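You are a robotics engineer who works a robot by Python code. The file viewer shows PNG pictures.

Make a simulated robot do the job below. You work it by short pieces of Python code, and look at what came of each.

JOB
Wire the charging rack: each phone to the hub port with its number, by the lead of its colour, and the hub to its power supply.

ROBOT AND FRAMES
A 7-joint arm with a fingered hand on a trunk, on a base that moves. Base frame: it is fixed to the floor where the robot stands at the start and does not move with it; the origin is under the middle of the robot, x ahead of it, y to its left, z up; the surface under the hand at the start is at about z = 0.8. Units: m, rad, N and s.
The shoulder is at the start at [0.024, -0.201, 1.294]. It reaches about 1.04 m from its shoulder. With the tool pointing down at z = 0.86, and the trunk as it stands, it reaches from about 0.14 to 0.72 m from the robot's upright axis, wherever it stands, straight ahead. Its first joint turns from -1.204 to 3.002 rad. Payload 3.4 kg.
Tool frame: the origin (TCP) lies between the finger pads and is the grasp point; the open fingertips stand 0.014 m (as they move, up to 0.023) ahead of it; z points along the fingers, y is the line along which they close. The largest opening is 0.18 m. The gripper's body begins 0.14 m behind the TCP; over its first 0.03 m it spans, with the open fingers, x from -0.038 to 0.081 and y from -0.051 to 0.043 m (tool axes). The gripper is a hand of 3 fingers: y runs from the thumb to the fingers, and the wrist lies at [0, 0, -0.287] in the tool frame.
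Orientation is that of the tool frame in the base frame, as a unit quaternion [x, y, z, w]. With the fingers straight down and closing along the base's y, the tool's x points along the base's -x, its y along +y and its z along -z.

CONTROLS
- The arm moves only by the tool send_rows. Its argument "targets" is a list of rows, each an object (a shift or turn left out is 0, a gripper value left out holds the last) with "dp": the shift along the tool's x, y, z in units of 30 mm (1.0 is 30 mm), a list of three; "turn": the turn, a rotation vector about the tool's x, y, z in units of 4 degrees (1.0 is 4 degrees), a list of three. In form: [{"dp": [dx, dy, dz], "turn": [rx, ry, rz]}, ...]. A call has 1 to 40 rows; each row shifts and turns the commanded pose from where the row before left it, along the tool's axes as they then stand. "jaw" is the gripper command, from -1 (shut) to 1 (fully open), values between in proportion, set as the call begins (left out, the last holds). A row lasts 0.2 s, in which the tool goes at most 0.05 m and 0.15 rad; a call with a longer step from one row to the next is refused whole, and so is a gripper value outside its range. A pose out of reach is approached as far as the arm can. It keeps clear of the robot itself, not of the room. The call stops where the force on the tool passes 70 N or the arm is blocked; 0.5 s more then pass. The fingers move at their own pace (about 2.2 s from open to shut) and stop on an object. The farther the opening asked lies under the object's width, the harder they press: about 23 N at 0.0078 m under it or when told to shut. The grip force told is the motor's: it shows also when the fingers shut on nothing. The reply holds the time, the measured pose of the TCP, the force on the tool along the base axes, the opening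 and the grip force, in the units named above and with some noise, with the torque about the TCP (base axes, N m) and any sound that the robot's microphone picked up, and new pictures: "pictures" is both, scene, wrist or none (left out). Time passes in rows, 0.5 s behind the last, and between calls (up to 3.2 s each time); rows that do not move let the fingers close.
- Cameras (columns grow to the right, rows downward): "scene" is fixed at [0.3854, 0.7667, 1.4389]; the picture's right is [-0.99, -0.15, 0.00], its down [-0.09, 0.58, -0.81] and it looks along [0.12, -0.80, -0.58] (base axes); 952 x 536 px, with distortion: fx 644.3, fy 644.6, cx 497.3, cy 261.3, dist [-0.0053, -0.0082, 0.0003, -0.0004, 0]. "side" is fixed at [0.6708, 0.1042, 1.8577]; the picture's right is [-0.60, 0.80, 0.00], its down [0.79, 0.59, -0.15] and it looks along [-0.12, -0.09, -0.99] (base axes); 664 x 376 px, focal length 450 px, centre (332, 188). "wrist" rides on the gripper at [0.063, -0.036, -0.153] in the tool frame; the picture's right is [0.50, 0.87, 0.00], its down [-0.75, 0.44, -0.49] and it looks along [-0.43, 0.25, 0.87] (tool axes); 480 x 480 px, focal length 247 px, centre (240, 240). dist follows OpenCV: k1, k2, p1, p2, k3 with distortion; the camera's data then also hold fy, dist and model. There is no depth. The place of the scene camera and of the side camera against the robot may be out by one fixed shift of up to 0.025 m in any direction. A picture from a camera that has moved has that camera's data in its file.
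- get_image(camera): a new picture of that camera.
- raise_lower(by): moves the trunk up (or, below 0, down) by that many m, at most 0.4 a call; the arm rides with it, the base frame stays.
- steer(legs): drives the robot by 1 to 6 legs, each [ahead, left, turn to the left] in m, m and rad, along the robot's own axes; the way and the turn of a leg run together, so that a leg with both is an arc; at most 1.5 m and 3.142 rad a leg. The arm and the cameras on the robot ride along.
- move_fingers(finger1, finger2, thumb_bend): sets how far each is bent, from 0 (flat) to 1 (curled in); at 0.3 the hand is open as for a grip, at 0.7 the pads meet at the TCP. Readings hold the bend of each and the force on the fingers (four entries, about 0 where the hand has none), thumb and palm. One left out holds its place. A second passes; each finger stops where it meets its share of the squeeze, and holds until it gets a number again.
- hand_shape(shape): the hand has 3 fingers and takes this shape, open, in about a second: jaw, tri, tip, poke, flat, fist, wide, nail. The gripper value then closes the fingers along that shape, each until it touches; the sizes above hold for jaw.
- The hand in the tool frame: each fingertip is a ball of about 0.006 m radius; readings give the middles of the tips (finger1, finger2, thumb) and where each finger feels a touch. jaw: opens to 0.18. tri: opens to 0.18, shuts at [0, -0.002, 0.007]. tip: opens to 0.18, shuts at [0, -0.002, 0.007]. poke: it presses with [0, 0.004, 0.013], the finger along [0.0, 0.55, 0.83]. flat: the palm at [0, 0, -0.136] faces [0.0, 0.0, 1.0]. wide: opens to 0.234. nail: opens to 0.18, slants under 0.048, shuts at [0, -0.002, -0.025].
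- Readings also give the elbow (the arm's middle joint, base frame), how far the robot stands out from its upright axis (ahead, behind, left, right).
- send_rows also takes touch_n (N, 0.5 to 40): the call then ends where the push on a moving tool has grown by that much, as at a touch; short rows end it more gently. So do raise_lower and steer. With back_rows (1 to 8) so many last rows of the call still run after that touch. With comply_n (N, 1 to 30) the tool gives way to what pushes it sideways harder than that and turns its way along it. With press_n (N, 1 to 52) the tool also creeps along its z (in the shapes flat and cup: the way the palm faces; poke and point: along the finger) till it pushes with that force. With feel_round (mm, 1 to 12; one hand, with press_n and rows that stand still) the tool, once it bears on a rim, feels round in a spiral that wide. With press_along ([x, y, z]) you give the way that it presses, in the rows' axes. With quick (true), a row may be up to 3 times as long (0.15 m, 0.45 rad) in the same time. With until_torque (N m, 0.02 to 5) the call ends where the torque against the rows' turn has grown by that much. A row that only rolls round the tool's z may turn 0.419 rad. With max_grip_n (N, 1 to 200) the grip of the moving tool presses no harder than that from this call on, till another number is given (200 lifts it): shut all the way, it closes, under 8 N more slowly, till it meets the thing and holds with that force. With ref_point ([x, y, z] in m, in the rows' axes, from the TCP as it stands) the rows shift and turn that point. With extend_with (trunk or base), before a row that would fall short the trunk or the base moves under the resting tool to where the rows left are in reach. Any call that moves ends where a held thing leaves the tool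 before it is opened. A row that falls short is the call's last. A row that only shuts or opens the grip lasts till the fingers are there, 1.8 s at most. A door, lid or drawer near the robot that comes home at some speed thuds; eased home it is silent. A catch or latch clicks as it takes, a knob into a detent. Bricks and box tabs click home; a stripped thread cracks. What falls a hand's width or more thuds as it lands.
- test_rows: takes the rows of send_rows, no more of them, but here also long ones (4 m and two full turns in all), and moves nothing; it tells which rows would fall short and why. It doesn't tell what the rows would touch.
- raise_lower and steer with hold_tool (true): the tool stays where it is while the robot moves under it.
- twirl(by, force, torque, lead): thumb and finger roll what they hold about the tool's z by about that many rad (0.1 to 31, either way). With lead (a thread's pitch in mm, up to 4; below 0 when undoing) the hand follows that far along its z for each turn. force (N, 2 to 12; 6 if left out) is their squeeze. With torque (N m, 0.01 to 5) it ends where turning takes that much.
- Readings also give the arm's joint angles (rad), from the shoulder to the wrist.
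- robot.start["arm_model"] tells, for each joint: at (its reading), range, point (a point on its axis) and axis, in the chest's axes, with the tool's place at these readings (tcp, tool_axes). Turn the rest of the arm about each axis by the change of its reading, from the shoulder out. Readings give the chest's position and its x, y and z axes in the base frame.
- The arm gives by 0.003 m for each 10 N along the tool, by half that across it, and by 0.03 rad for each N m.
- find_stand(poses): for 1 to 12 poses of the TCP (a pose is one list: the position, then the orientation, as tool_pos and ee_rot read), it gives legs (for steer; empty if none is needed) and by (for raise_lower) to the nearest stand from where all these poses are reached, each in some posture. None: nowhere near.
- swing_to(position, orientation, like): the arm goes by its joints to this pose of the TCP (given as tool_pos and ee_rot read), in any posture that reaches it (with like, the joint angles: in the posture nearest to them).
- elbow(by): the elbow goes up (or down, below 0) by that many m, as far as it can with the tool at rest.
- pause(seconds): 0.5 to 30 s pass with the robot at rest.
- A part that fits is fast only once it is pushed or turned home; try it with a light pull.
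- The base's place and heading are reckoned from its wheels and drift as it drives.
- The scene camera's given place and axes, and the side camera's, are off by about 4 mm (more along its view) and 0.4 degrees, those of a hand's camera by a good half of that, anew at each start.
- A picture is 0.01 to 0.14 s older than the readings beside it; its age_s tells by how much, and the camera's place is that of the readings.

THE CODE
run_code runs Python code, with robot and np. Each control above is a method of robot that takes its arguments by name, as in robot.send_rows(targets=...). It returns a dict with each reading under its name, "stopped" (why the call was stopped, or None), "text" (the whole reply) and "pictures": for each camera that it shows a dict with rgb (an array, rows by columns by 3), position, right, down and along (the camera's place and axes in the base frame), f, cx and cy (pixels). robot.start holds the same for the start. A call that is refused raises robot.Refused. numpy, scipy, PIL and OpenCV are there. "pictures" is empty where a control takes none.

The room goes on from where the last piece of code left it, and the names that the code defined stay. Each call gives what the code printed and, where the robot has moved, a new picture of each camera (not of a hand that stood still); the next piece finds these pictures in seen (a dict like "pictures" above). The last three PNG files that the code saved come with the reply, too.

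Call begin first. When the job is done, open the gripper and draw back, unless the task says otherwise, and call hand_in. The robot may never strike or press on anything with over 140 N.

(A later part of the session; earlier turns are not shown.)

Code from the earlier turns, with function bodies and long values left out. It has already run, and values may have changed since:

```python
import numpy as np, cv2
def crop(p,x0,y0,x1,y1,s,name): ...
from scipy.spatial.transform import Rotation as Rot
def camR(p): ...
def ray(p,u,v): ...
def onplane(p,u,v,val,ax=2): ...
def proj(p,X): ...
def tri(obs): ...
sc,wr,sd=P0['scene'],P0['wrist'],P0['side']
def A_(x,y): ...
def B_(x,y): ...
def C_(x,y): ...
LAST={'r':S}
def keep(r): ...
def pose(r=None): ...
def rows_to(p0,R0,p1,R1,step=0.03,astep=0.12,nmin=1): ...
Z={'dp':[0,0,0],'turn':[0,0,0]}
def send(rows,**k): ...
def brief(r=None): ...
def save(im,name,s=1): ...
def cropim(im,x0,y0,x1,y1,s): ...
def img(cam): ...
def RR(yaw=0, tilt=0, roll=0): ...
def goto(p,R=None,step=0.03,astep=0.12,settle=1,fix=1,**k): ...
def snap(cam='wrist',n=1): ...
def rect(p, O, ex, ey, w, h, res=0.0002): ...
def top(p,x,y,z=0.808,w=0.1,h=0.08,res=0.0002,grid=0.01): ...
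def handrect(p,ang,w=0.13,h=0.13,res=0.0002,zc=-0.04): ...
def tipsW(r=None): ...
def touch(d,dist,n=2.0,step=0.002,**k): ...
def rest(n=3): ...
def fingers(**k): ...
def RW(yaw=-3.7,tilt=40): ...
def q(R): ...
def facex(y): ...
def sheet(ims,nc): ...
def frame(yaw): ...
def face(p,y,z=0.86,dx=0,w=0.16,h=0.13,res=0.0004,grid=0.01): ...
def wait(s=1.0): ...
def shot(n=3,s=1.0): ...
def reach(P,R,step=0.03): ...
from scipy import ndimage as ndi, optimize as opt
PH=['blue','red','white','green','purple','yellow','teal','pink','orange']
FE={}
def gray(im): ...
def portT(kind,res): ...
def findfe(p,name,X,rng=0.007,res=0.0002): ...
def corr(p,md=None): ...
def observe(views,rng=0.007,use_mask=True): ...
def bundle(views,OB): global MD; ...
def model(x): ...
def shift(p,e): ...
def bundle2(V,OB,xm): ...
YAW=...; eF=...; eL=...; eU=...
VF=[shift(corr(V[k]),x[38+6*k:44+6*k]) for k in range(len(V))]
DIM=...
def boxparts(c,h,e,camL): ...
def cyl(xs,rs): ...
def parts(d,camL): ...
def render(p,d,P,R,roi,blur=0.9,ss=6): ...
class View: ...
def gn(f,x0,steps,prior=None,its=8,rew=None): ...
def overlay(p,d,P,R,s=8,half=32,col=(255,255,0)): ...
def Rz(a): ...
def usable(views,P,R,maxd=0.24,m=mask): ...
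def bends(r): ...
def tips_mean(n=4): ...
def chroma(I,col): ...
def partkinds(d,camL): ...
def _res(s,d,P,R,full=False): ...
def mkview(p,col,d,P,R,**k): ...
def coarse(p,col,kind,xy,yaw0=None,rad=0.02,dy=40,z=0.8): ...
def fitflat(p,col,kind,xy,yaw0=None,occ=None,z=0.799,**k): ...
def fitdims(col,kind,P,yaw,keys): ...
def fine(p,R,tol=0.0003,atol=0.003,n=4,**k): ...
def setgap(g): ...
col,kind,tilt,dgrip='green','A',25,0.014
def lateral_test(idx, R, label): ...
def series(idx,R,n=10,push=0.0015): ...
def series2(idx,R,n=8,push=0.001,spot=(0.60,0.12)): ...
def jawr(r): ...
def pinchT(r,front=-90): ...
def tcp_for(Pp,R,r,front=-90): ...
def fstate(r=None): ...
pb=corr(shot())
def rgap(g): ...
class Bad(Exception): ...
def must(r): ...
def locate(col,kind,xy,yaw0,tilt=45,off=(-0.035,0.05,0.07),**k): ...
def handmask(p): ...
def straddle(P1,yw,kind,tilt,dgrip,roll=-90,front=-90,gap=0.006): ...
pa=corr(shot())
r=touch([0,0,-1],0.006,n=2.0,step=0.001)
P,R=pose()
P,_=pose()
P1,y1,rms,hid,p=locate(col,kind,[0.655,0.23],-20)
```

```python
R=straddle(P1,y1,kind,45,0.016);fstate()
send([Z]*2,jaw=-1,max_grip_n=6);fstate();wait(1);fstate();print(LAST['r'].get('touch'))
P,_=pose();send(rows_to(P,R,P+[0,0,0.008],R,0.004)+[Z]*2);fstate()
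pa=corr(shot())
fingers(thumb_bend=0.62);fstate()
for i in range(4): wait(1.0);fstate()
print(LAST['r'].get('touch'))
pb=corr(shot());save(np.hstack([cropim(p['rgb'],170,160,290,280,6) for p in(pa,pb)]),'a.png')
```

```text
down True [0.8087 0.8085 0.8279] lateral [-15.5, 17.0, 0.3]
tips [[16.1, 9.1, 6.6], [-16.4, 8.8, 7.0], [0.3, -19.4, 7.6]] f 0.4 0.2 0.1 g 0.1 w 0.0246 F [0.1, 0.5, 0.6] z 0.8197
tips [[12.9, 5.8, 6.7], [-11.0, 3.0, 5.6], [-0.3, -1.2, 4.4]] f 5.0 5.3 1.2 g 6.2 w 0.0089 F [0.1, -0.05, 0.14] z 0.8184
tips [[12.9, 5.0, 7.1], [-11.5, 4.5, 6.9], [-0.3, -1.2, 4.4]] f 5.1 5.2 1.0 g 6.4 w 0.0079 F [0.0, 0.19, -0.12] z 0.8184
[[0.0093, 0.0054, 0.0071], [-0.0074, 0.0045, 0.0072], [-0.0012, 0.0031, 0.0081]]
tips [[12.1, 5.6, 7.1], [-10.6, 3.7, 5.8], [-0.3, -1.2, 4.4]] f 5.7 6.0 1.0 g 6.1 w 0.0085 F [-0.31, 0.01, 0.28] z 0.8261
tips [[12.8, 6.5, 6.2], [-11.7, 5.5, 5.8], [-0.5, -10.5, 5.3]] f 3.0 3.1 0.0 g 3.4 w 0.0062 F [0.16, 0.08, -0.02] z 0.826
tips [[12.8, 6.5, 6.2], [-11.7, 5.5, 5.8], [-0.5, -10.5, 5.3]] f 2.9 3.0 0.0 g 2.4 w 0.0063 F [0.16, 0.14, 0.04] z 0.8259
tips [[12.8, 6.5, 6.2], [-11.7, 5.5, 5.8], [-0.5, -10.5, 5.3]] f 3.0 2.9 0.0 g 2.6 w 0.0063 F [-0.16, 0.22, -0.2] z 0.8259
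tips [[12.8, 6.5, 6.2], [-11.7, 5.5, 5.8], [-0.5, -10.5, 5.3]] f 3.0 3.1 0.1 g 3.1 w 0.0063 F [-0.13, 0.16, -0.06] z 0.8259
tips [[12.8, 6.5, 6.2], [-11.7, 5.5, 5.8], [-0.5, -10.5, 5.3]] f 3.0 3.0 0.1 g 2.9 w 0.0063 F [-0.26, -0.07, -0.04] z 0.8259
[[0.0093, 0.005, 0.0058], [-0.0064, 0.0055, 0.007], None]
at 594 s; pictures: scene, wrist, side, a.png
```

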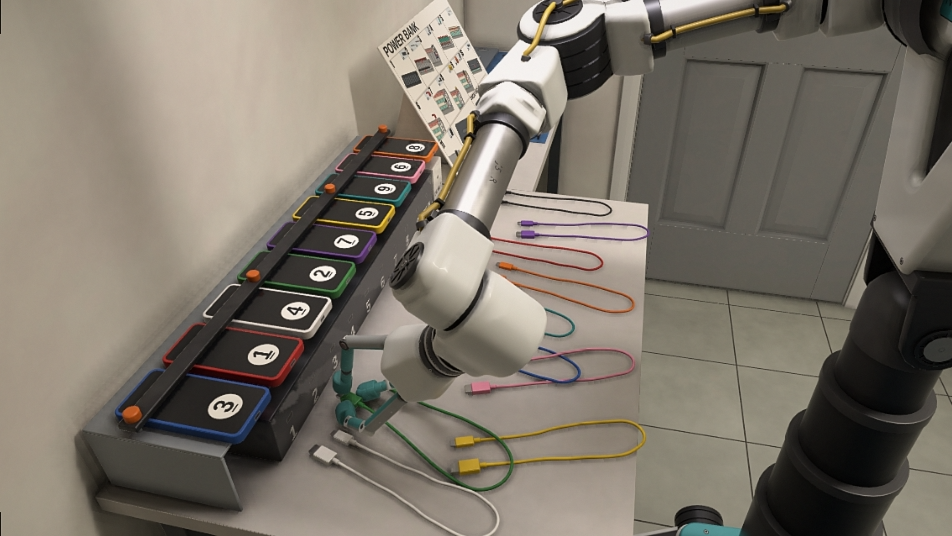

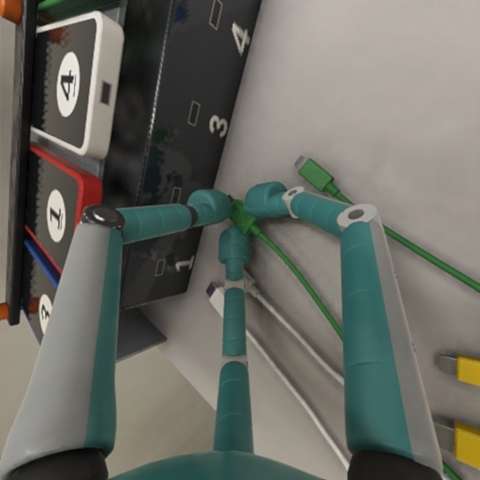

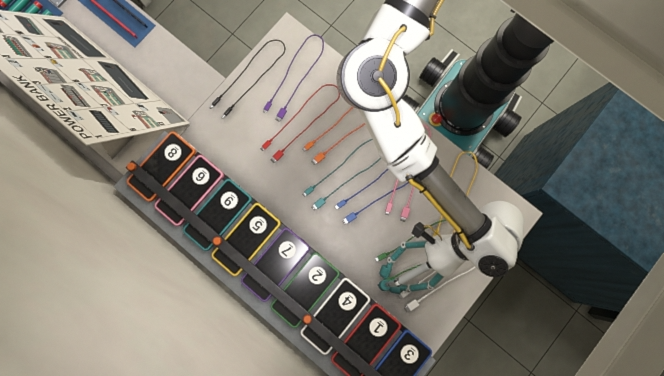

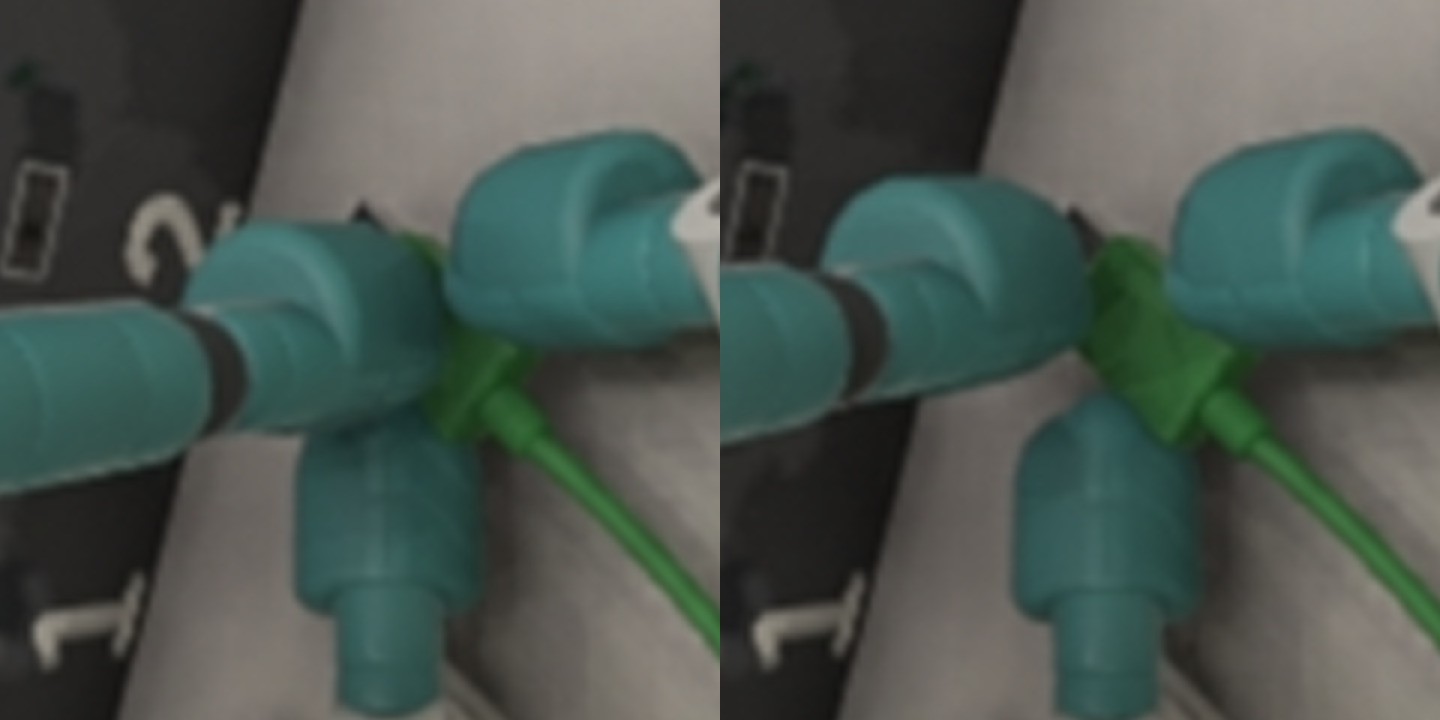

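```python
fingers(thumb_bend=0.56);fstate()
pa=corr(shot())
for g in(10,16):
    send([Z]*3,max_grip_n=g);fstate();wait(1);fstate();wait(1);fstate()
print(LAST['r'].get('touch'),LAST['r']['bend'],LAST['r']['shape'])
pb=corr(shot());save(np.hstack([cropim(p['rgb'],170,160,290,280,6) for p in(pa,pb)]),'a.png')
```

```text
tips [[12.8, 6.5, 6.2], [-11.7, 5.5, 5.8], [-0.1, -21.9, 6.8]] f 3.0 3.0 0.0 g 3.3 w 0.0161 F [0.07, 0.14, 0.0] z 0.8259
tips [[12.8, 6.5, 6.2], [-11.7, 5.5, 5.8], [-0.2, -38.4, 6.8]] f 3.0 3.0 0.1 g 2.6 w 0.0306 F [-0.15, 0.05, 0.02] z 0.8259
tips [[12.8, 6.5, 6.2], [-11.7, 5.5, 5.8], [-0.2, -38.4, 6.8]] f 3.0 3.0 0.1 g 3.1 w 0.0307 F [-0.13, 0.06, 0.01] z 0.8259
tips [[12.8, 6.5, 6.2], [-11.7, 5.5, 5.8], [-0.2, -38.4, 6.8]] f 3.0 3.0 0.0 g 3.2 w 0.0307 F [0.26, -0.1, 0.13] z 0.8259
tips [[12.8, 6.5, 6.2], [-11.7, 5.5, 5.8], [-0.2, -38.4, 6.8]] f 3.0 3.0 0.0 g 2.4 w 0.0307 F [-0.11, 0.06, -0.07] z 0.8259
tips [[12.8, 6.5, 6.2], [-11.7, 5.5, 5.8], [-0.2, -38.4, 6.8]] f 3.1 3.0 0.0 g 2.9 w 0.0307 F [-0.14, 0.07, 0.13] z 0.8259
tips [[12.8, 6.5, 6.2], [-11.7, 5.5, 5.8], [-0.2, -38.4, 6.8]] f 3.1 2.9 0.1 g 3.2 w 0.0307 F [-0.07, 0.11, -0.15] z 0.8259
[[0.0092, 0.0057, 0.0059], [-0.0073, 0.0058, 0.0062], None] [0.67, 0.67, 0.56] fingers
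at 603 s; pictures: scene, wrist, side, a.png
```

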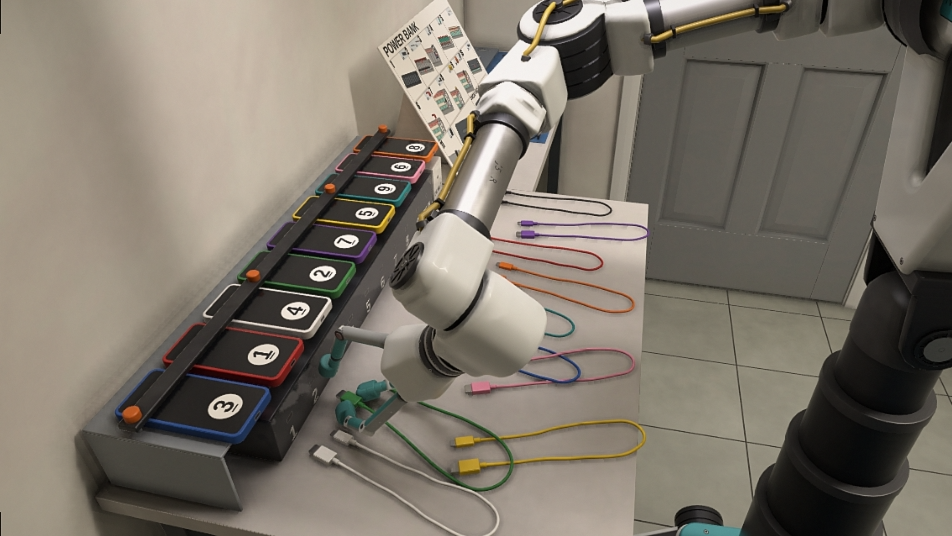

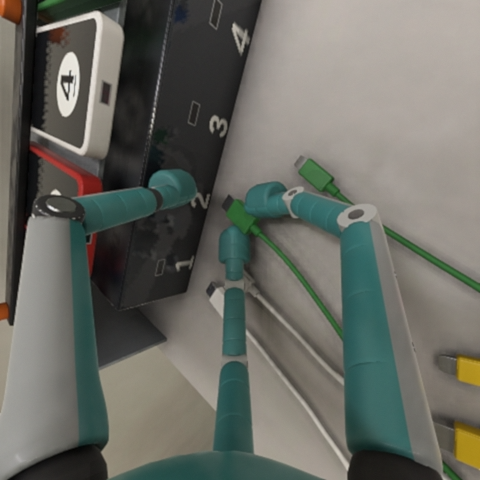

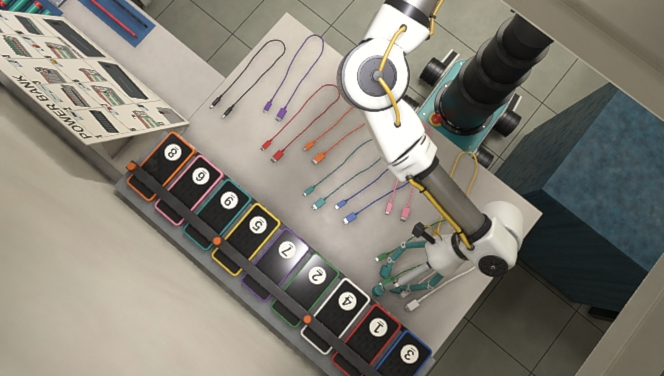

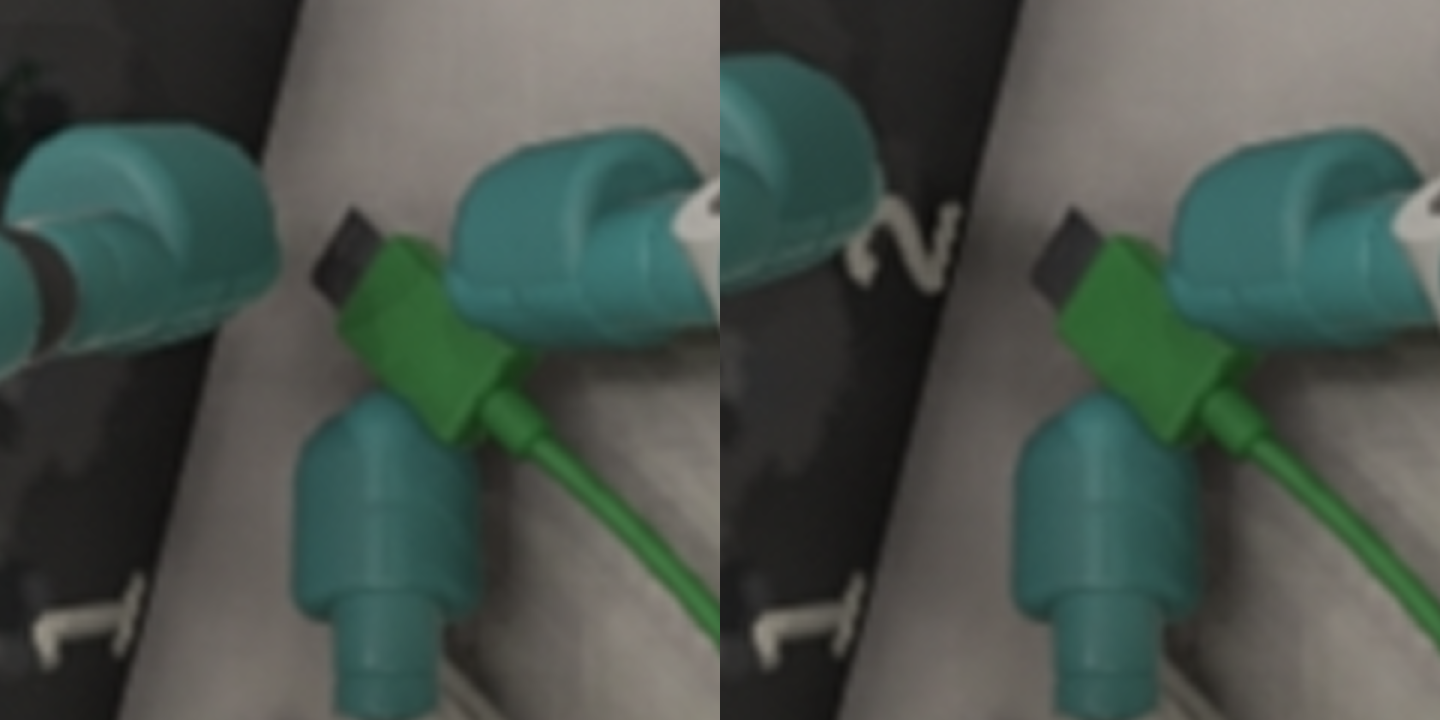

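```python
def known_plug(col,kind,xy,yaw0):
    d=DIM[kind];P=np.r_[xy,0.803];vs=usable(VF,P+[0.011,0,0],Rz(np.radians(yaw0)));vs=sorted(vs,key=lambda p:np.linalg.norm(p['position']-P))[:4]
    P,yw,_=fitflat(vs[0],col,kind,xy,yaw0);Vs=[mkview(p,col,d,P,Rz(yw)) for p in vs]
    x,sg,rms=gn(lambda x:np.concatenate([v.res(d,x[:3],Rz(x[3])) for v in Vs]),np.r_[P,yw],[2e-4]*3+[0.015],prior=[1,1,0.001,1])
    print(col,kind,len(vs),x[:3],round(np.degrees(x[3]),1),round(rms,1));return x[:3],x[3]
KP={}
for k,v in {('red','A'):((0.565,-0.143),-6),('blue','A'):((0.581,0.08),-19),('orange','A'):((0.511,-0.065),-14),('pink','A'):((0.5,0.175),17),('green','C'):((0.611,0.19),-26),('yellow','C'):((0.505,0.23),12),('teal','A'):((0.597,0.003),-13)}.items():
    try: KP[k]=known_plug(*k,*v)
    except Exception as e: print(k,e)
SD=np.zeros(6)
def sccal(p0,SD):
    for it in range(2):
        p=shift(p0,SD);obs=[]
        for c in PH:
            X=FE['L'+c];g=gray(rect(p,X,-eL,-eF,0.05,0.05,0.0002));b=ndi.binary_fill_holes(cv2.morphologyEx((g>125).astype(np.uint8),cv2.MORPH_CLOSE,np.ones((21,21),np.uint8)));lab,n=ndi.label(b)
            if lab[125,125]==0: continue
            yy,xx=np.nonzero(lab==lab[125,125])
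            if 0.0125<np.sqrt(len(xx)/np.pi)*0.0002<0.0175: obs.append((X,proj(p,X-eL*(xx.mean()-124.5)*0.0002-eF*(yy.mean()-124.5)*0.0002),'L'+c))
        for (col_,kd),(P,yw_) in KP.items():
            Pn,yn,rms=fitflat(p,col_,kd,P[:2]+Rz(yw_).apply([-0.011,0,0])[:2],np.degrees(yw_),z=P[2]-DIM[kd]['H']/2,rad=0.01,dy=8)
            obs.append((P+Rz(yw_).apply([-0.011,0,0]),proj(p,Pn+Rz(yn).apply([-0.011,0,0])),col_+kd))
        X=np.array([o[0] for o in obs]);U=np.array([o[1] for o in obs])
        s=opt.least_squares(lambda e:np.r_[(proj(shift(p0,e),X)-U).ravel()/0.15,e[:3]/0.02,e[3:]/0.01],SD,loss='soft_l1',x_scale=0.001);SD=s.x
    for o,r in zip(obs,s.fun[:2*len(obs)].reshape(-1,2)*0.15): print(o[2],r.round(2),end='; ')
    return SD
SD=sccal(sc,SD);print(SD)
```

```text
red A 4 [ 0.5774 -0.1434  0.802 ] -6.7 4.8
blue A 4 [0.5926 0.0768 0.8031] -20.0 3.9
orange A 3 [ 0.5234 -0.0642  0.8035] -13.3 4.4
pink A 1 [0.5089 0.1779 0.8029] 16.4 2.8
green C 4 [0.6203 0.1857 0.8023] -26.3 2.7
yellow C 4 [0.5066 0.262  0.8022] 14.8 12.4
teal A 4 [0.6089 0.0004 0.8029] -14.4 4.1
Lblue [0.03 0.02]; redA [-0.04  0.21]; blueA [-0.13  0.08]; orangeA [ 0.29 -0.2 ]; pinkA [-0.35  0.78]; greenC [-0.29  0.03]; yellowC [ 4.43 -0.3 ]; tealA [ 0.11 -0.24]; [ 0.0054 -0.0193 -0.0152 -0.0004  0.0111  0.0093]
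at 603 s; pictures: none, as the robot has not moved
```

```python
KP.pop(('yellow','C'));KP.pop(('pink','A'))
p=shift(sc,SD)
save(np.vstack([np.hstack([rect(p,FE['L'+c],-eL,-eF,0.06,0.06,0.0004) for c in PH]),np.hstack([rect(p,FE['p'+c],-eL,-eU,0.03,0.03,0.0002) for c in PH]),np.hstack([rect(p,FE['h%d'%i]-[0,0,0.012],-eL,-eU,0.06,0.06,0.0004) for i in range(1,10)])]),'a.png')
print([findfe(VF[20],'L'+c,FE['L'+c]) for c in('red','white')])
```

```text
[(array([0.7354, 0.2565, 0.9033]), np.float64(0.9514303263488494), np.float64(0.017375762991829698)), (array([0.7308, 0.1767, 0.9033]), np.float64(0.9554697416502516), np.float64(0.01735060566381215))]
at 603 s; pictures: a.png
```

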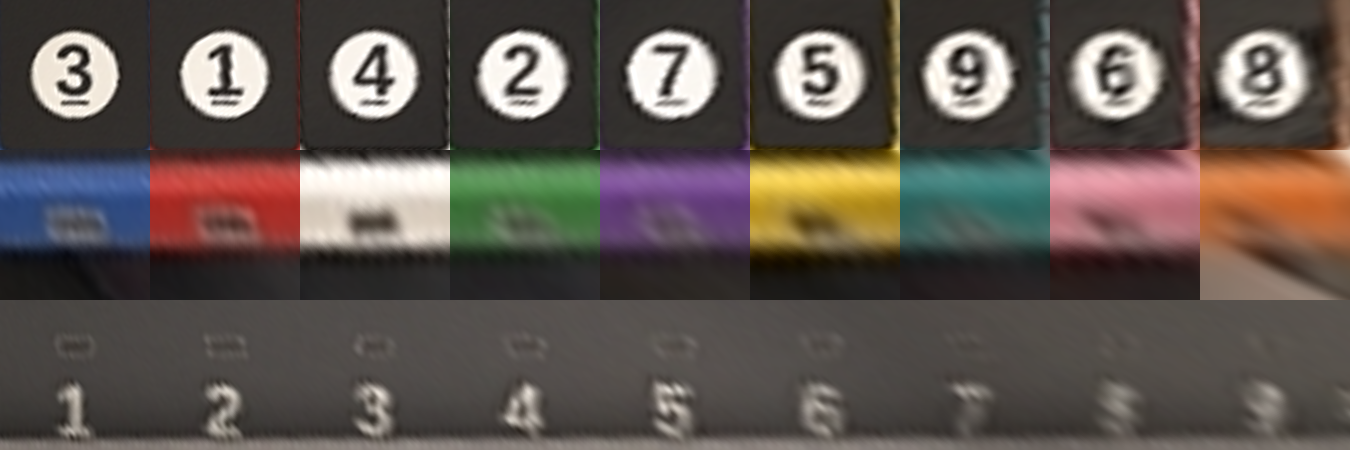

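```python
def digit(p,X):
    g=gray(rect(p,X,-eL,-eU,0.024,0.024,0.0002));bg=np.percentile(g,25);w=np.clip(g-bg-0.15*(g.max()-bg),0,None);w[-5:]=0;yy,xx=np.mgrid[:120,:120]
    return X-eL*((w*xx).sum()/w.sum()-59.5)*0.0002-eU*((w*yy).sum()/w.sum()-59.5)*0.0002
DG={}
for i in range(1,10):
    X=FE['h%d'%i]-[0,0,0.0245];vs=sorted(usable(VF,X,Rz(YAW+np.pi/2),0.25),key=lambda p:np.linalg.norm(p['position']-X))[:3]
    if vs: DG[i]=np.median([digit(p,X) for p in vs],0)
print({k:(v-FE['h%d'%k]).round(4) for k,v in DG.items()})
def sccal(p0,SD):
    for it in range(3):
        p=shift(p0,SD);obs=[]
        for c in PH:
            X=FE['L'+c];g=gray(rect(p,X,-eL,-eF,0.05,0.05,0.0002));b=ndi.binary_fill_holes(cv2.morphologyEx((g>140).astype(np.uint8),cv2.MORPH_CLOSE,np.ones((11,11),np.uint8)));lab,n=ndi.label(b)
            if lab[125,125]==0: continue
            yy,xx=np.nonzero(lab==lab[125,125])
            if 0.015<np.sqrt(len(xx)/np.pi)*0.0002<0.02: obs.append((X,proj(p,X-eL*(xx.mean()-124.5)*0.0002-eF*(yy.mean()-124.5)*0.0002),'L'+c))
        for i,X in DG.items():
            if it: obs.append((X,proj(p,digit(p,FE['h%d'%i]-[0,0,0.0245])),'d%d'%i))
        for (col_,kd),(P,yw_) in KP.items():
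            Pn,yn,rms=fitflat(p,col_,kd,P[:2]+Rz(yw_).apply([-0.011,0,0])[:2],np.degrees(yw_),z=P[2]-DIM[kd]['H']/2,rad=0.01,dy=8)
            obs.append((P+Rz(yw_).apply([-0.011,0,0]),proj(p,Pn+Rz(yn).apply([-0.011,0,0])),col_+kd))
        X=np.array([o[0] for o in obs]);U=np.array([o[1] for o in obs])
        s=opt.least_squares(lambda e:np.r_[(proj(shift(p0,e),X)-U).ravel()/0.15,e[:3]/0.02,e[3:]/0.01],SD,loss='soft_l1',x_scale=0.001);SD=s.x
    for o,r in zip(obs,s.fun[:2*len(obs)].reshape(-1,2)*0.15): print(o[2],r.round(2),end='; ')
    return SD
SD=sccal(sc,SD);print(SD)
P,R=pose();must(goto(P+[0,0,0.06],R,fix=0,step=0.01));fstate()
for i in range(3): fingers(thumb_bend=0.1)
fstate()
```

```text
{1: array([ 0.    ,  0.0003, -0.0248]), 2: array([ 0.    ,  0.0001, -0.0245]), 3: array([-0.    , -0.0004, -0.0241]), 4: array([-0.    , -0.0007, -0.0252]), 5: array([ 0.    ,  0.0001, -0.0239]), 6: array([ 0.    ,  0.0005, -0.0245]), 7: array([-0.    , -0.0001, -0.0217]), 8: array([ 0.    ,  0.0003, -0.0242]), 9: array([ 0.    ,  0.    , -0.0241])}
Lblue [-0.03  0.13]; Lred [-0.03  0.08]; Lwhite [0.04 0.02]; Lgreen [-0.05 -0.03]; Lpurple [-0.04  0.  ]; Lyellow [-0.07 -0.07]; Lteal [-0.14 -0.09]; Lpink [-0.07 -0.06]; Lorange [-0.01 -0.12]; d1 [-0.02 -0.31]; d2 [ 0.1  -0.29]; d3 [-0.09 -0.21]; d4 [0.18 0.04]; d5 [ 0.2  -0.26]; d6 [ 0.15 -0.31]; d7 [0.12 0.82]; d8 [0.04 0.53]; d9 [0.04 0.26]; redA [-0.4   0.69]; blueA [-0.09  0.15]; orangeA [ 0.15 -0.08]; greenC [0.02 0.18]; tealA [-0.06  0.03]; [ 0.0059 -0.0169 -0.0198 -0.005   0.0072  0.0057]
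tips [[12.8, 6.5, 6.2], [-11.7, 5.5, 5.8], [-0.2, -38.4, 6.8]] f 3.0 3.0 0.0 g 3.0 w 0.0307 F [0.9, -0.3, -0.3] z 0.8862
tips [[12.8, 6.5, 6.2], [-11.7, 5.5, 5.8], [0.2, -118.0, -3.0]] f 3.0 3.0 0.0 g 2.8 w 0.1095 F [-0.32, 0.1, -0.19] z 0.8862
at 607 s; pictures: scene, wrist, side
```

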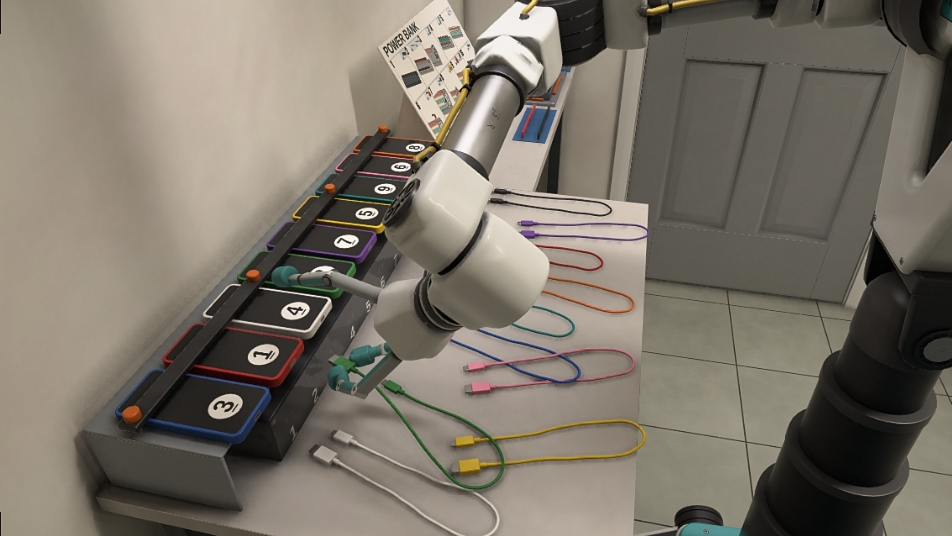

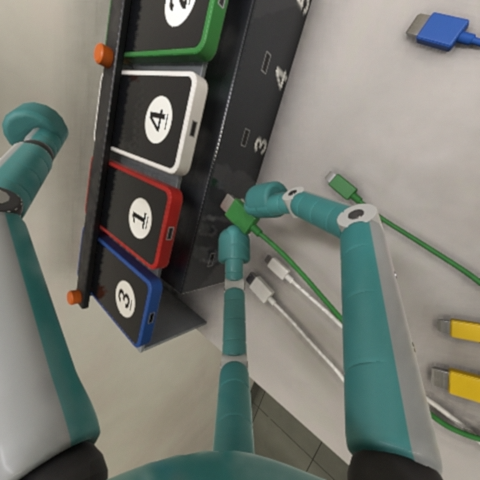

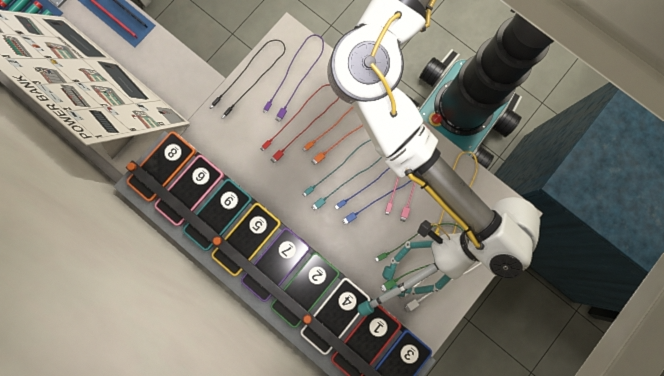

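```python
def fingerpix(im,col=None):
    hsv=cv2.cvtColor(cv2.GaussianBlur(im,(0,0),0.6),cv2.COLOR_RGB2HSV).astype(int);h=hsv[...,0]*2
    m=((h>=158)&(h<=200)&(hsv[...,1]>45)).astype(np.uint8)
    m=cv2.morphologyEx(m,cv2.MORPH_OPEN,np.ones((3,3),np.uint8))
    return cv2.dilate(m,np.ones((3,3),np.uint8))
def register(p,verbose=True,skip=()):
    # p: corrected wrist picture -> the same with its pose fitted to the rack
    hm=handmask(p);e=np.zeros(6)
    for it in range(2):
        q_=shift(p,e);obs=[]
        for n,X in FE.items():
            if n in skip or (X-q_['position'])@q_['along']<0.05 or np.linalg.norm(X-q_['position'])>0.30: continue
            h=0.018 if n[0]=='L' else 0.008;e2=eF if n[0]=='L' else eU*0.6
            uv=proj(q_,np.array([X,X+h*eL,X-h*eL,X+h*e2,X-h*e2]))
            if uv.min()<3 or uv.max()>476 or hm[uv[:,1].astype(int),uv[:,0].astype(int)].any(): continue
            dd=X-q_['position'];dd/=np.linalg.norm(dd)
            if abs(dd@(eU if n[0]=='L' else eF))<0.25: continue
            o=findfe(q_,n,X,0.004 if it==0 else 0.002)
            if o is not None and o[1]>0.72: obs.append((n,X,proj(q_,o[0])))
        if not obs: print('no rack features');return p
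        X=np.array([o[1] for o in obs]);U=np.array([o[2] for o in obs])
        s=opt.least_squares(lambda e:np.r_[(np.atleast_2d(proj(shift(p,e),X))-U).ravel()/0.08,e[:3]/0.0007,e[3:]/0.0015],e,loss='soft_l1',f_scale=2,x_scale=0.001);e=s.x
    if verbose: print('reg',[o[0] for o in obs],'shift mm',(e[:3]*1000).round(1),'res px %.2f'%(np.abs(s.fun[:2*len(obs)]).max()*0.08))
    q_=shift(p,e);q_['e']=e;return q_
def camT(p): return np.array(p['position']),Rot.from_matrix(camR(p))
def toW(p,H): Pc,Rc=camT(p);return Pc+Rc.apply(H[0]),Rc*H[1]
def toH(p,P,R): Pc,Rc=camT(p);return Rc.inv().apply(P-Pc),Rc.inv()*R
def nominalH(p,dgrip,tilt,kind):
    P,R=p['tool'];T=np.array(p['r']['fingertips']);Rp=R*RR(0,tilt,-90).inv()
    c=P+R.apply((T[0]+T[1])/2)
    if 'e' in p: c=c+p['e'][:3]
    return toH(p,c+Rp.apply([dgrip,0,-0.0038]),Rp)
def dH(H,x): return H[0]+H[1].apply(x[:3]),H[1]*Rot.from_rotvec(x[3:6])
def fithand(col,kind,pairs,H0,prior=(0.003,0.001,0.002,0.1,0.15,0.1),occf=None,ws=1.0):
    # pairs: (wrist picture, scene picture or None)
    d=DIM[kind];x=np.zeros(6);occf=occf or (lambda p:fingerpix(p['rgb']))
    for rep in range(2):
        Vs=[]
        for w,s_ in pairs:
            Vs.append((w,mkview(w,col,d,*toW(w,dH(H0,x)),occ=occf(w),margin=5-rep),1))
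            if s_ is not None and rep: Vs.append((w,mkview(s_,col,d,*toW(w,dH(H0,x)),occ=occf(s_),margin=3,blur=0.65),ws))
        f=lambda y:np.concatenate([k*v.res(d,*toW(w,dH(H0,y))) for w,v,k in Vs])
        x0=x.copy();y,sg,rms=gn(lambda y:np.r_[f(x0+y),30*(x0+y)/np.array(prior)],np.zeros(6),[2e-4]*3+[0.015]*3);x=x0+y
    print('in hand: d(f,l,u) mm',(x[:3]*1000).round(1),'roll,pitch,yaw',np.degrees(x[3:]).round(1),'+-',(sg[:3]*1000).round(2),np.degrees(sg[3:]).round(1),'rms %.1f'%rms)
    return dH(H0,x)
RP=Rz(YAW)
def relport(w,H,port,kind):
    P,R=toW(w,H);nose=P+R.apply([DIM[kind]['Ls'],0,0]);o=RP.inv().apply(nose-FE[port]);a=np.degrees((RP.inv()*R).as_rotvec())
    print('nose to',port,'(f,l,u) mm',(o*1000).round(2),'roll,pitch,yaw',a.round(1));return o,a
def toolfor(w,H,port,kind,off,rv=(0,0,0)):
    P,R=toW(w,H);Rd=RP*Rot.from_rotvec(rv);Pd=FE[port]+RP.apply(off)-Rd.apply([DIM[kind]['Ls'],0,0]);dR=Rd*R.inv();Pt,Rt=w['tool']
    return Pd+dR.apply(Pt-P),dR*Rt
def both(n=4):
    w=register(corr(shot(n)));s_=shift(snap('scene',n),SD);return w,s_
def showfit(w,s_,kind,H,name='a.png'):
    P,R=toW(w,H);save(np.hstack([overlay(w,DIM[kind],P,R,8,40)]+([overlay(s_,DIM[kind],P,R,16,20)] if s_ is not None else [])),name)
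w=corr(shot());H=nominalH(w,0.016,45,'A')
must(goto(*toolfor(w,H,'h2','A',[-0.045,0,0.005]),step=0.01,astep=0.05,fix=0));fstate()
w1,s1=both();H0=nominalH(w1,0.016,45,'A')
Hw=fithand('green','A',[(w1,None)],H0);H=fithand('green','A',[(w1,s1)],H0);relport(w1,H,'h2','A');showfit(w1,s1,'A',H)
```

```text
tips [[12.8, 6.5, 6.2], [-11.7, 5.5, 5.8], [-0.2, -119.2, -3.3]] f 3.1 3.0 0.1 g 3.0 w 0.1101 F [-0.1, 0.0, 0.2] z 0.8576
reg ['h1', 'h2', 'h3', 'pblue', 'Lblue', 'pred', 'Lred', 'pwhite', 'Lwhite'] shift mm [ 1.7  0.9 -0.4] res px 0.19
in hand: d(f,l,u) mm [-1.2  0.8  1.5] roll,pitch,yaw [ 1.7 -2.3 -1. ] +- [0.43 0.27 0.56] [1.8 1.2 0.7] rms 4.1
in hand: d(f,l,u) mm [-0.4  1.3  0.2] roll,pitch,yaw [ 1.7 -2.8 -1.4] +- [0.13 0.15 0.24] [1.7 0.6 0.4] rms 4.9
nose to h2 (f,l,u) mm [-43.37   0.44   6.49] roll,pitch,yaw [ 1.7 -2.7 -1.6]
at 611 s; pictures: scene, wrist, side, a.png
```

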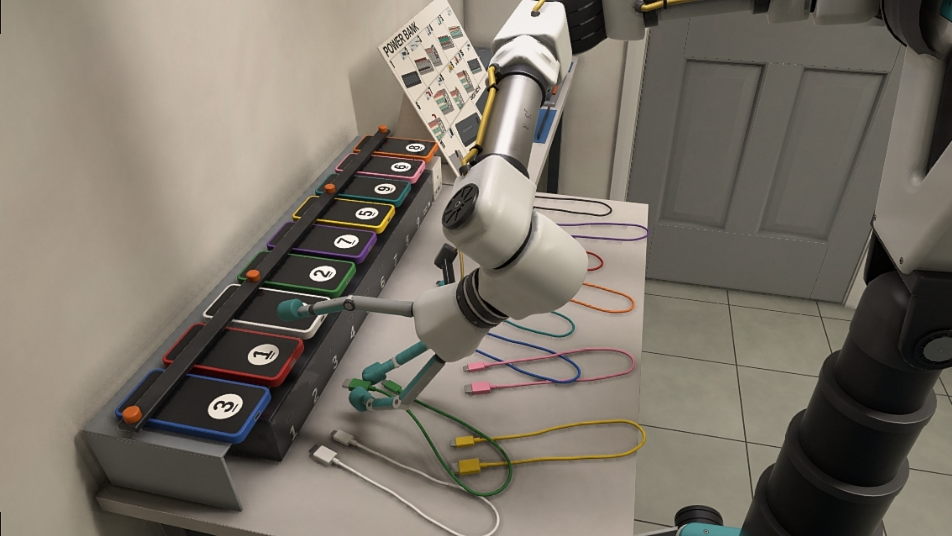

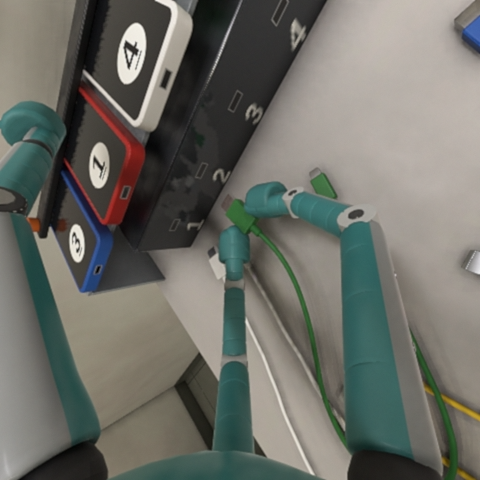

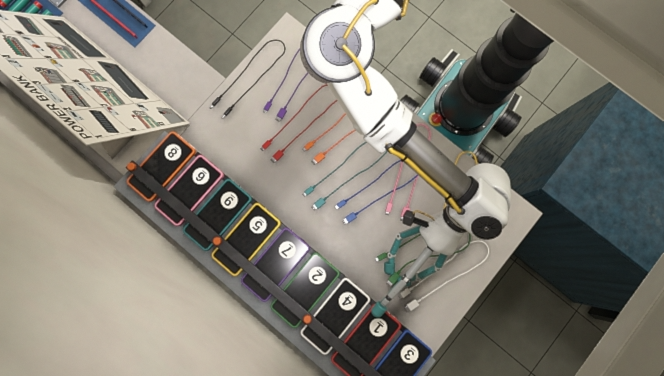

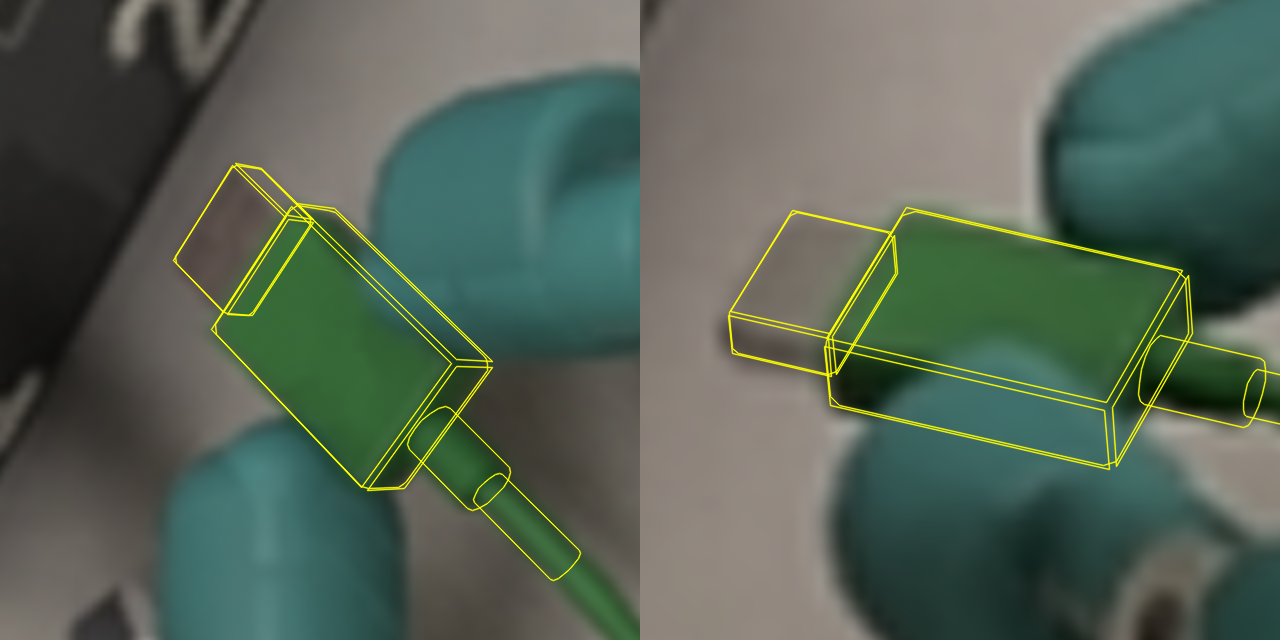

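```python
must(goto(*toolfor(w1,H,'h2','A',[-0.015,0,0]),step=0.006,astep=0.03,fix=0));wait(0.5)
w2,s2=both();relport(w2,H,'h2','A')
H2=fithand('green','A',[(w1,s1),(w2,s2)],H);relport(w2,H2,'h2','A')
must(fine(*toolfor(w2,H2,'h2','A',[-0.005,0,0]),step=0.003,astep=0.02,touch_n=2,tol=0.00025));fstate()
w3,s3=both();relport(w3,H2,'h2','A');H3=fithand('green','A',[(w3,s3)],H2);relport(w3,H3,'h2','A');showfit(w3,s3,'A',H2)
```

```text
reg ['h1', 'h2', 'h3', 'h4', 'pblue', 'Lblue', 'pred', 'Lred', 'pwhite', 'Lwhite'] shift mm [ 0.5 -0.   0.1] res px 0.44
nose to h2 (f,l,u) mm [-15.21  -0.     1.  ] roll,pitch,yaw [-0.3 -0.2  0.2]
in hand: d(f,l,u) mm [-0.1  0.2  0.3] roll,pitch,yaw [ 0.3 -0.6  0.3] +- [0.1  0.1  0.16] [1.3 0.4 0.3] rms 4.6
nose to h2 (f,l,u) mm [-15.26   0.24   1.35] roll,pitch,yaw [ 0.  -0.8  0.5]
tips [[12.8, 6.5, 6.2], [-11.7, 5.5, 5.8], [-0.2, -119.2, -3.3]] f 3.0 3.0 0.0 g 2.4 w 0.1102 F [-0.7, 0.5, 0.4] z 0.8538
reg ['h1', 'h2', 'h3', 'h4', 'pblue', 'Lblue', 'pred', 'Lred', 'pwhite', 'Lwhite'] shift mm [1.3 0.6 0.1] res px 0.31
nose to h2 (f,l,u) mm [-4.66  0.42  1.81] roll,pitch,yaw [-0.3 -0.1 -0.4]
in hand: d(f,l,u) mm [-0.  -0.   0.2] roll,pitch,yaw [-0.2 -0.6 -0.2] +- [0.14 0.14 0.26] [1.6 0.6 0.3] rms 3.8
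nose to h2 (f,l,u) mm [-4.7   0.34  2.13] roll,pitch,yaw [-0.5 -0.7 -0.7]
at 620 s; pictures: scene, wrist, side, a.png
```

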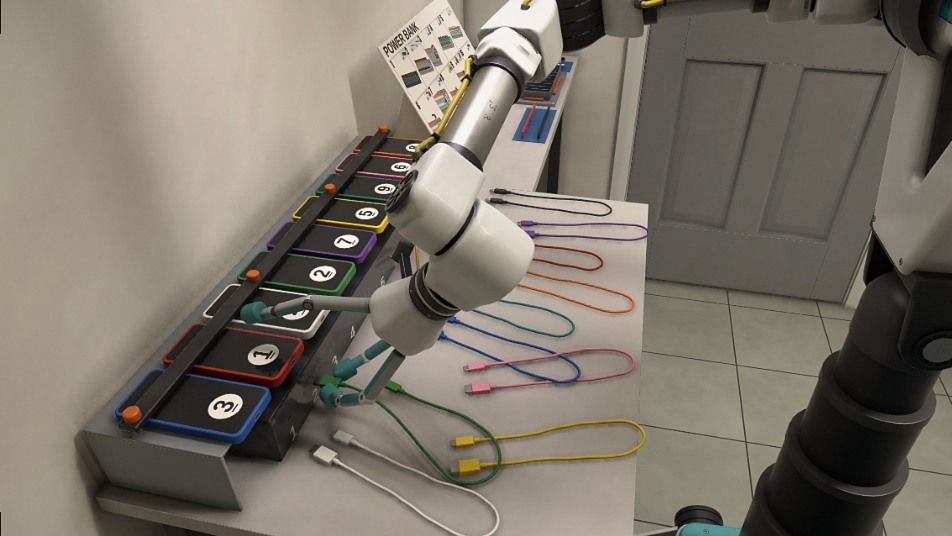

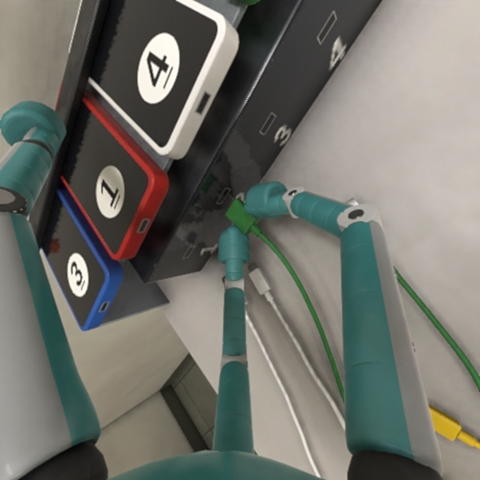

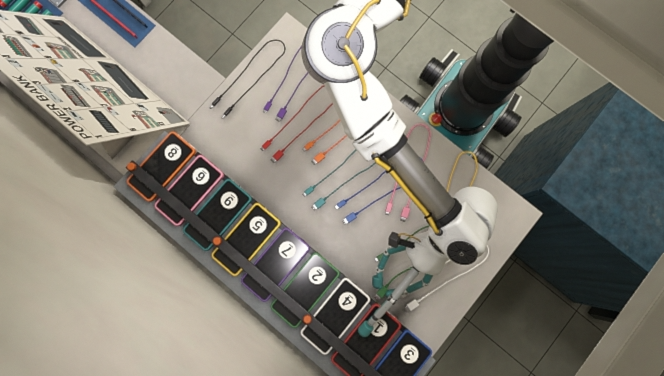

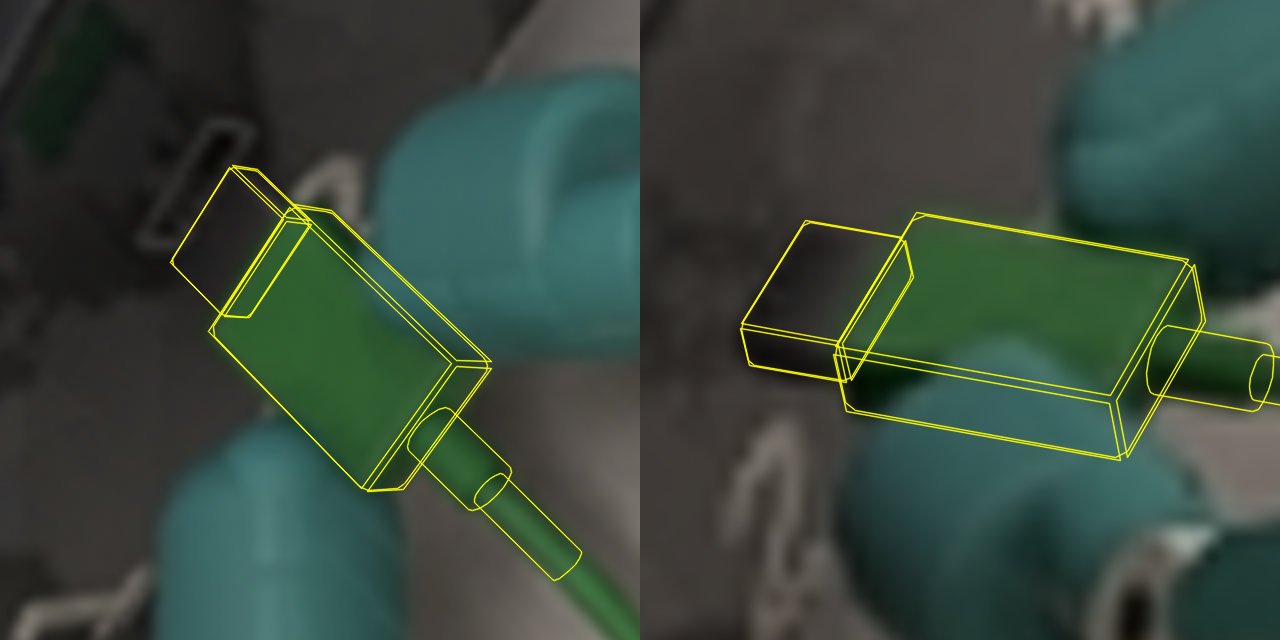

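```python
def stepR(v,n=1,hold=0.5,**k):
    P,R=pose();r=keep(robot.send_rows(targets=rows_to(P,R,P+RP.apply(v),R,1,1,nmin=n),**k))
    if hold: wait(hold)
    return r
Pb,Rb_=pose();cum=np.zeros(3)
for v in [(0,0,-1),(0,0,-1),(0,0,0),(0,0,0.5),(0,0,0.5),(0,0,0.5),(0,0,-0.5),(0,0,-0.5),(0,0.5,0),(0,0.5,0),(0,-0.5,0),(0,-0.5,0),(-2,0,0),(-2,0,0),(2,0,0),(2,0,0)]:
    stepR(np.array(v)/1000);cum+=v;P,R=pose();print(cum,(RP.inv().apply(P-Pb)*1000).round(1),np.degrees((RP.inv()*R*Rb_.inv()*RP).as_rotvec()).round(2),LAST['r']['chest position'])
```

```text
[ 0.  0. -1.] [ 0.4 -2.6 -0.9] [-0.05  0.04 -0.11] [0.0352, 0.1557, 1.2881]
[ 0.  0. -2.] [ 1.8 -2.8 -1.8] [-0.05  0.04 -0.11] [0.0352, 0.1557, 1.2881]
[ 0.  0. -2.] [ 1.8 -2.7 -1.7] [-0.05  0.04 -0.11] [0.0352, 0.1557, 1.2881]
[ 0.   0.  -1.5] [ 1.8 -2.8 -1.7] [-0.05  0.04 -0.11] [0.0352, 0.1557, 1.2881]
[ 0.  0. -1.] [ 1.2 -3.  -4.1] [ 0.01 -0.11 -0.25] [0.0352, 0.1557, 1.2881]
[ 0.   0.  -0.5] [ 1.5 -3.9 -1.5] [-0.12 -0.04 -0.13] [0.0352, 0.1557, 1.2881]
[ 0.  0. -1.] [ 0.6 -2.9 -2.5] [-0.12 -0.04 -0.13] [0.0352, 0.1557, 1.2881]
[ 0.   0.  -1.5] [ 0.6 -2.9 -2.4] [-0.12 -0.04 -0.13] [0.0352, 0.1557, 1.2881]
[ 0.   0.5 -1.5] [ 0.6 -2.9 -2.4] [-0.12 -0.04 -0.13] [0.0352, 0.1557, 1.2881]
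[ 0.   1.  -1.5] [ 1.1 -2.2 -2.4] [-0.12 -0.04 -0.13] [0.0352, 0.1557, 1.2881]
[ 0.   0.5 -1.5] [ 1.1 -2.3 -2.4] [ 0.01  0.04 -0.26] [0.0352, 0.1557, 1.2881]
[ 0.   0.  -1.5] [ 1.1 -2.2 -2.4] [-0.05  0.04 -0.11] [0.0352, 0.1557, 1.2881]
[-2.   0.  -1.5] [-0.8 -1.9 -2.6] [ 0.09 -0.03 -0.23] [0.0351, 0.1557, 1.2881]
[-4.   0.  -1.5] [-3.9 -1.4 -2.3] [ 0.09 -0.03 -0.23] [0.0351, 0.1557, 1.2881]
[-2.   0.  -1.5] [ 0.5 -2.4 -2.6] [ 0.06 -0.   -0.15] [0.0352, 0.1557, 1.2881]
[ 0.   0.  -1.5] [ 1.4 -1.4 -3.2] [-0.04 -0.11 -0.1 ] [0.0352, 0.1557, 1.2881]
at 635 s; pictures: scene, wrist, side
```

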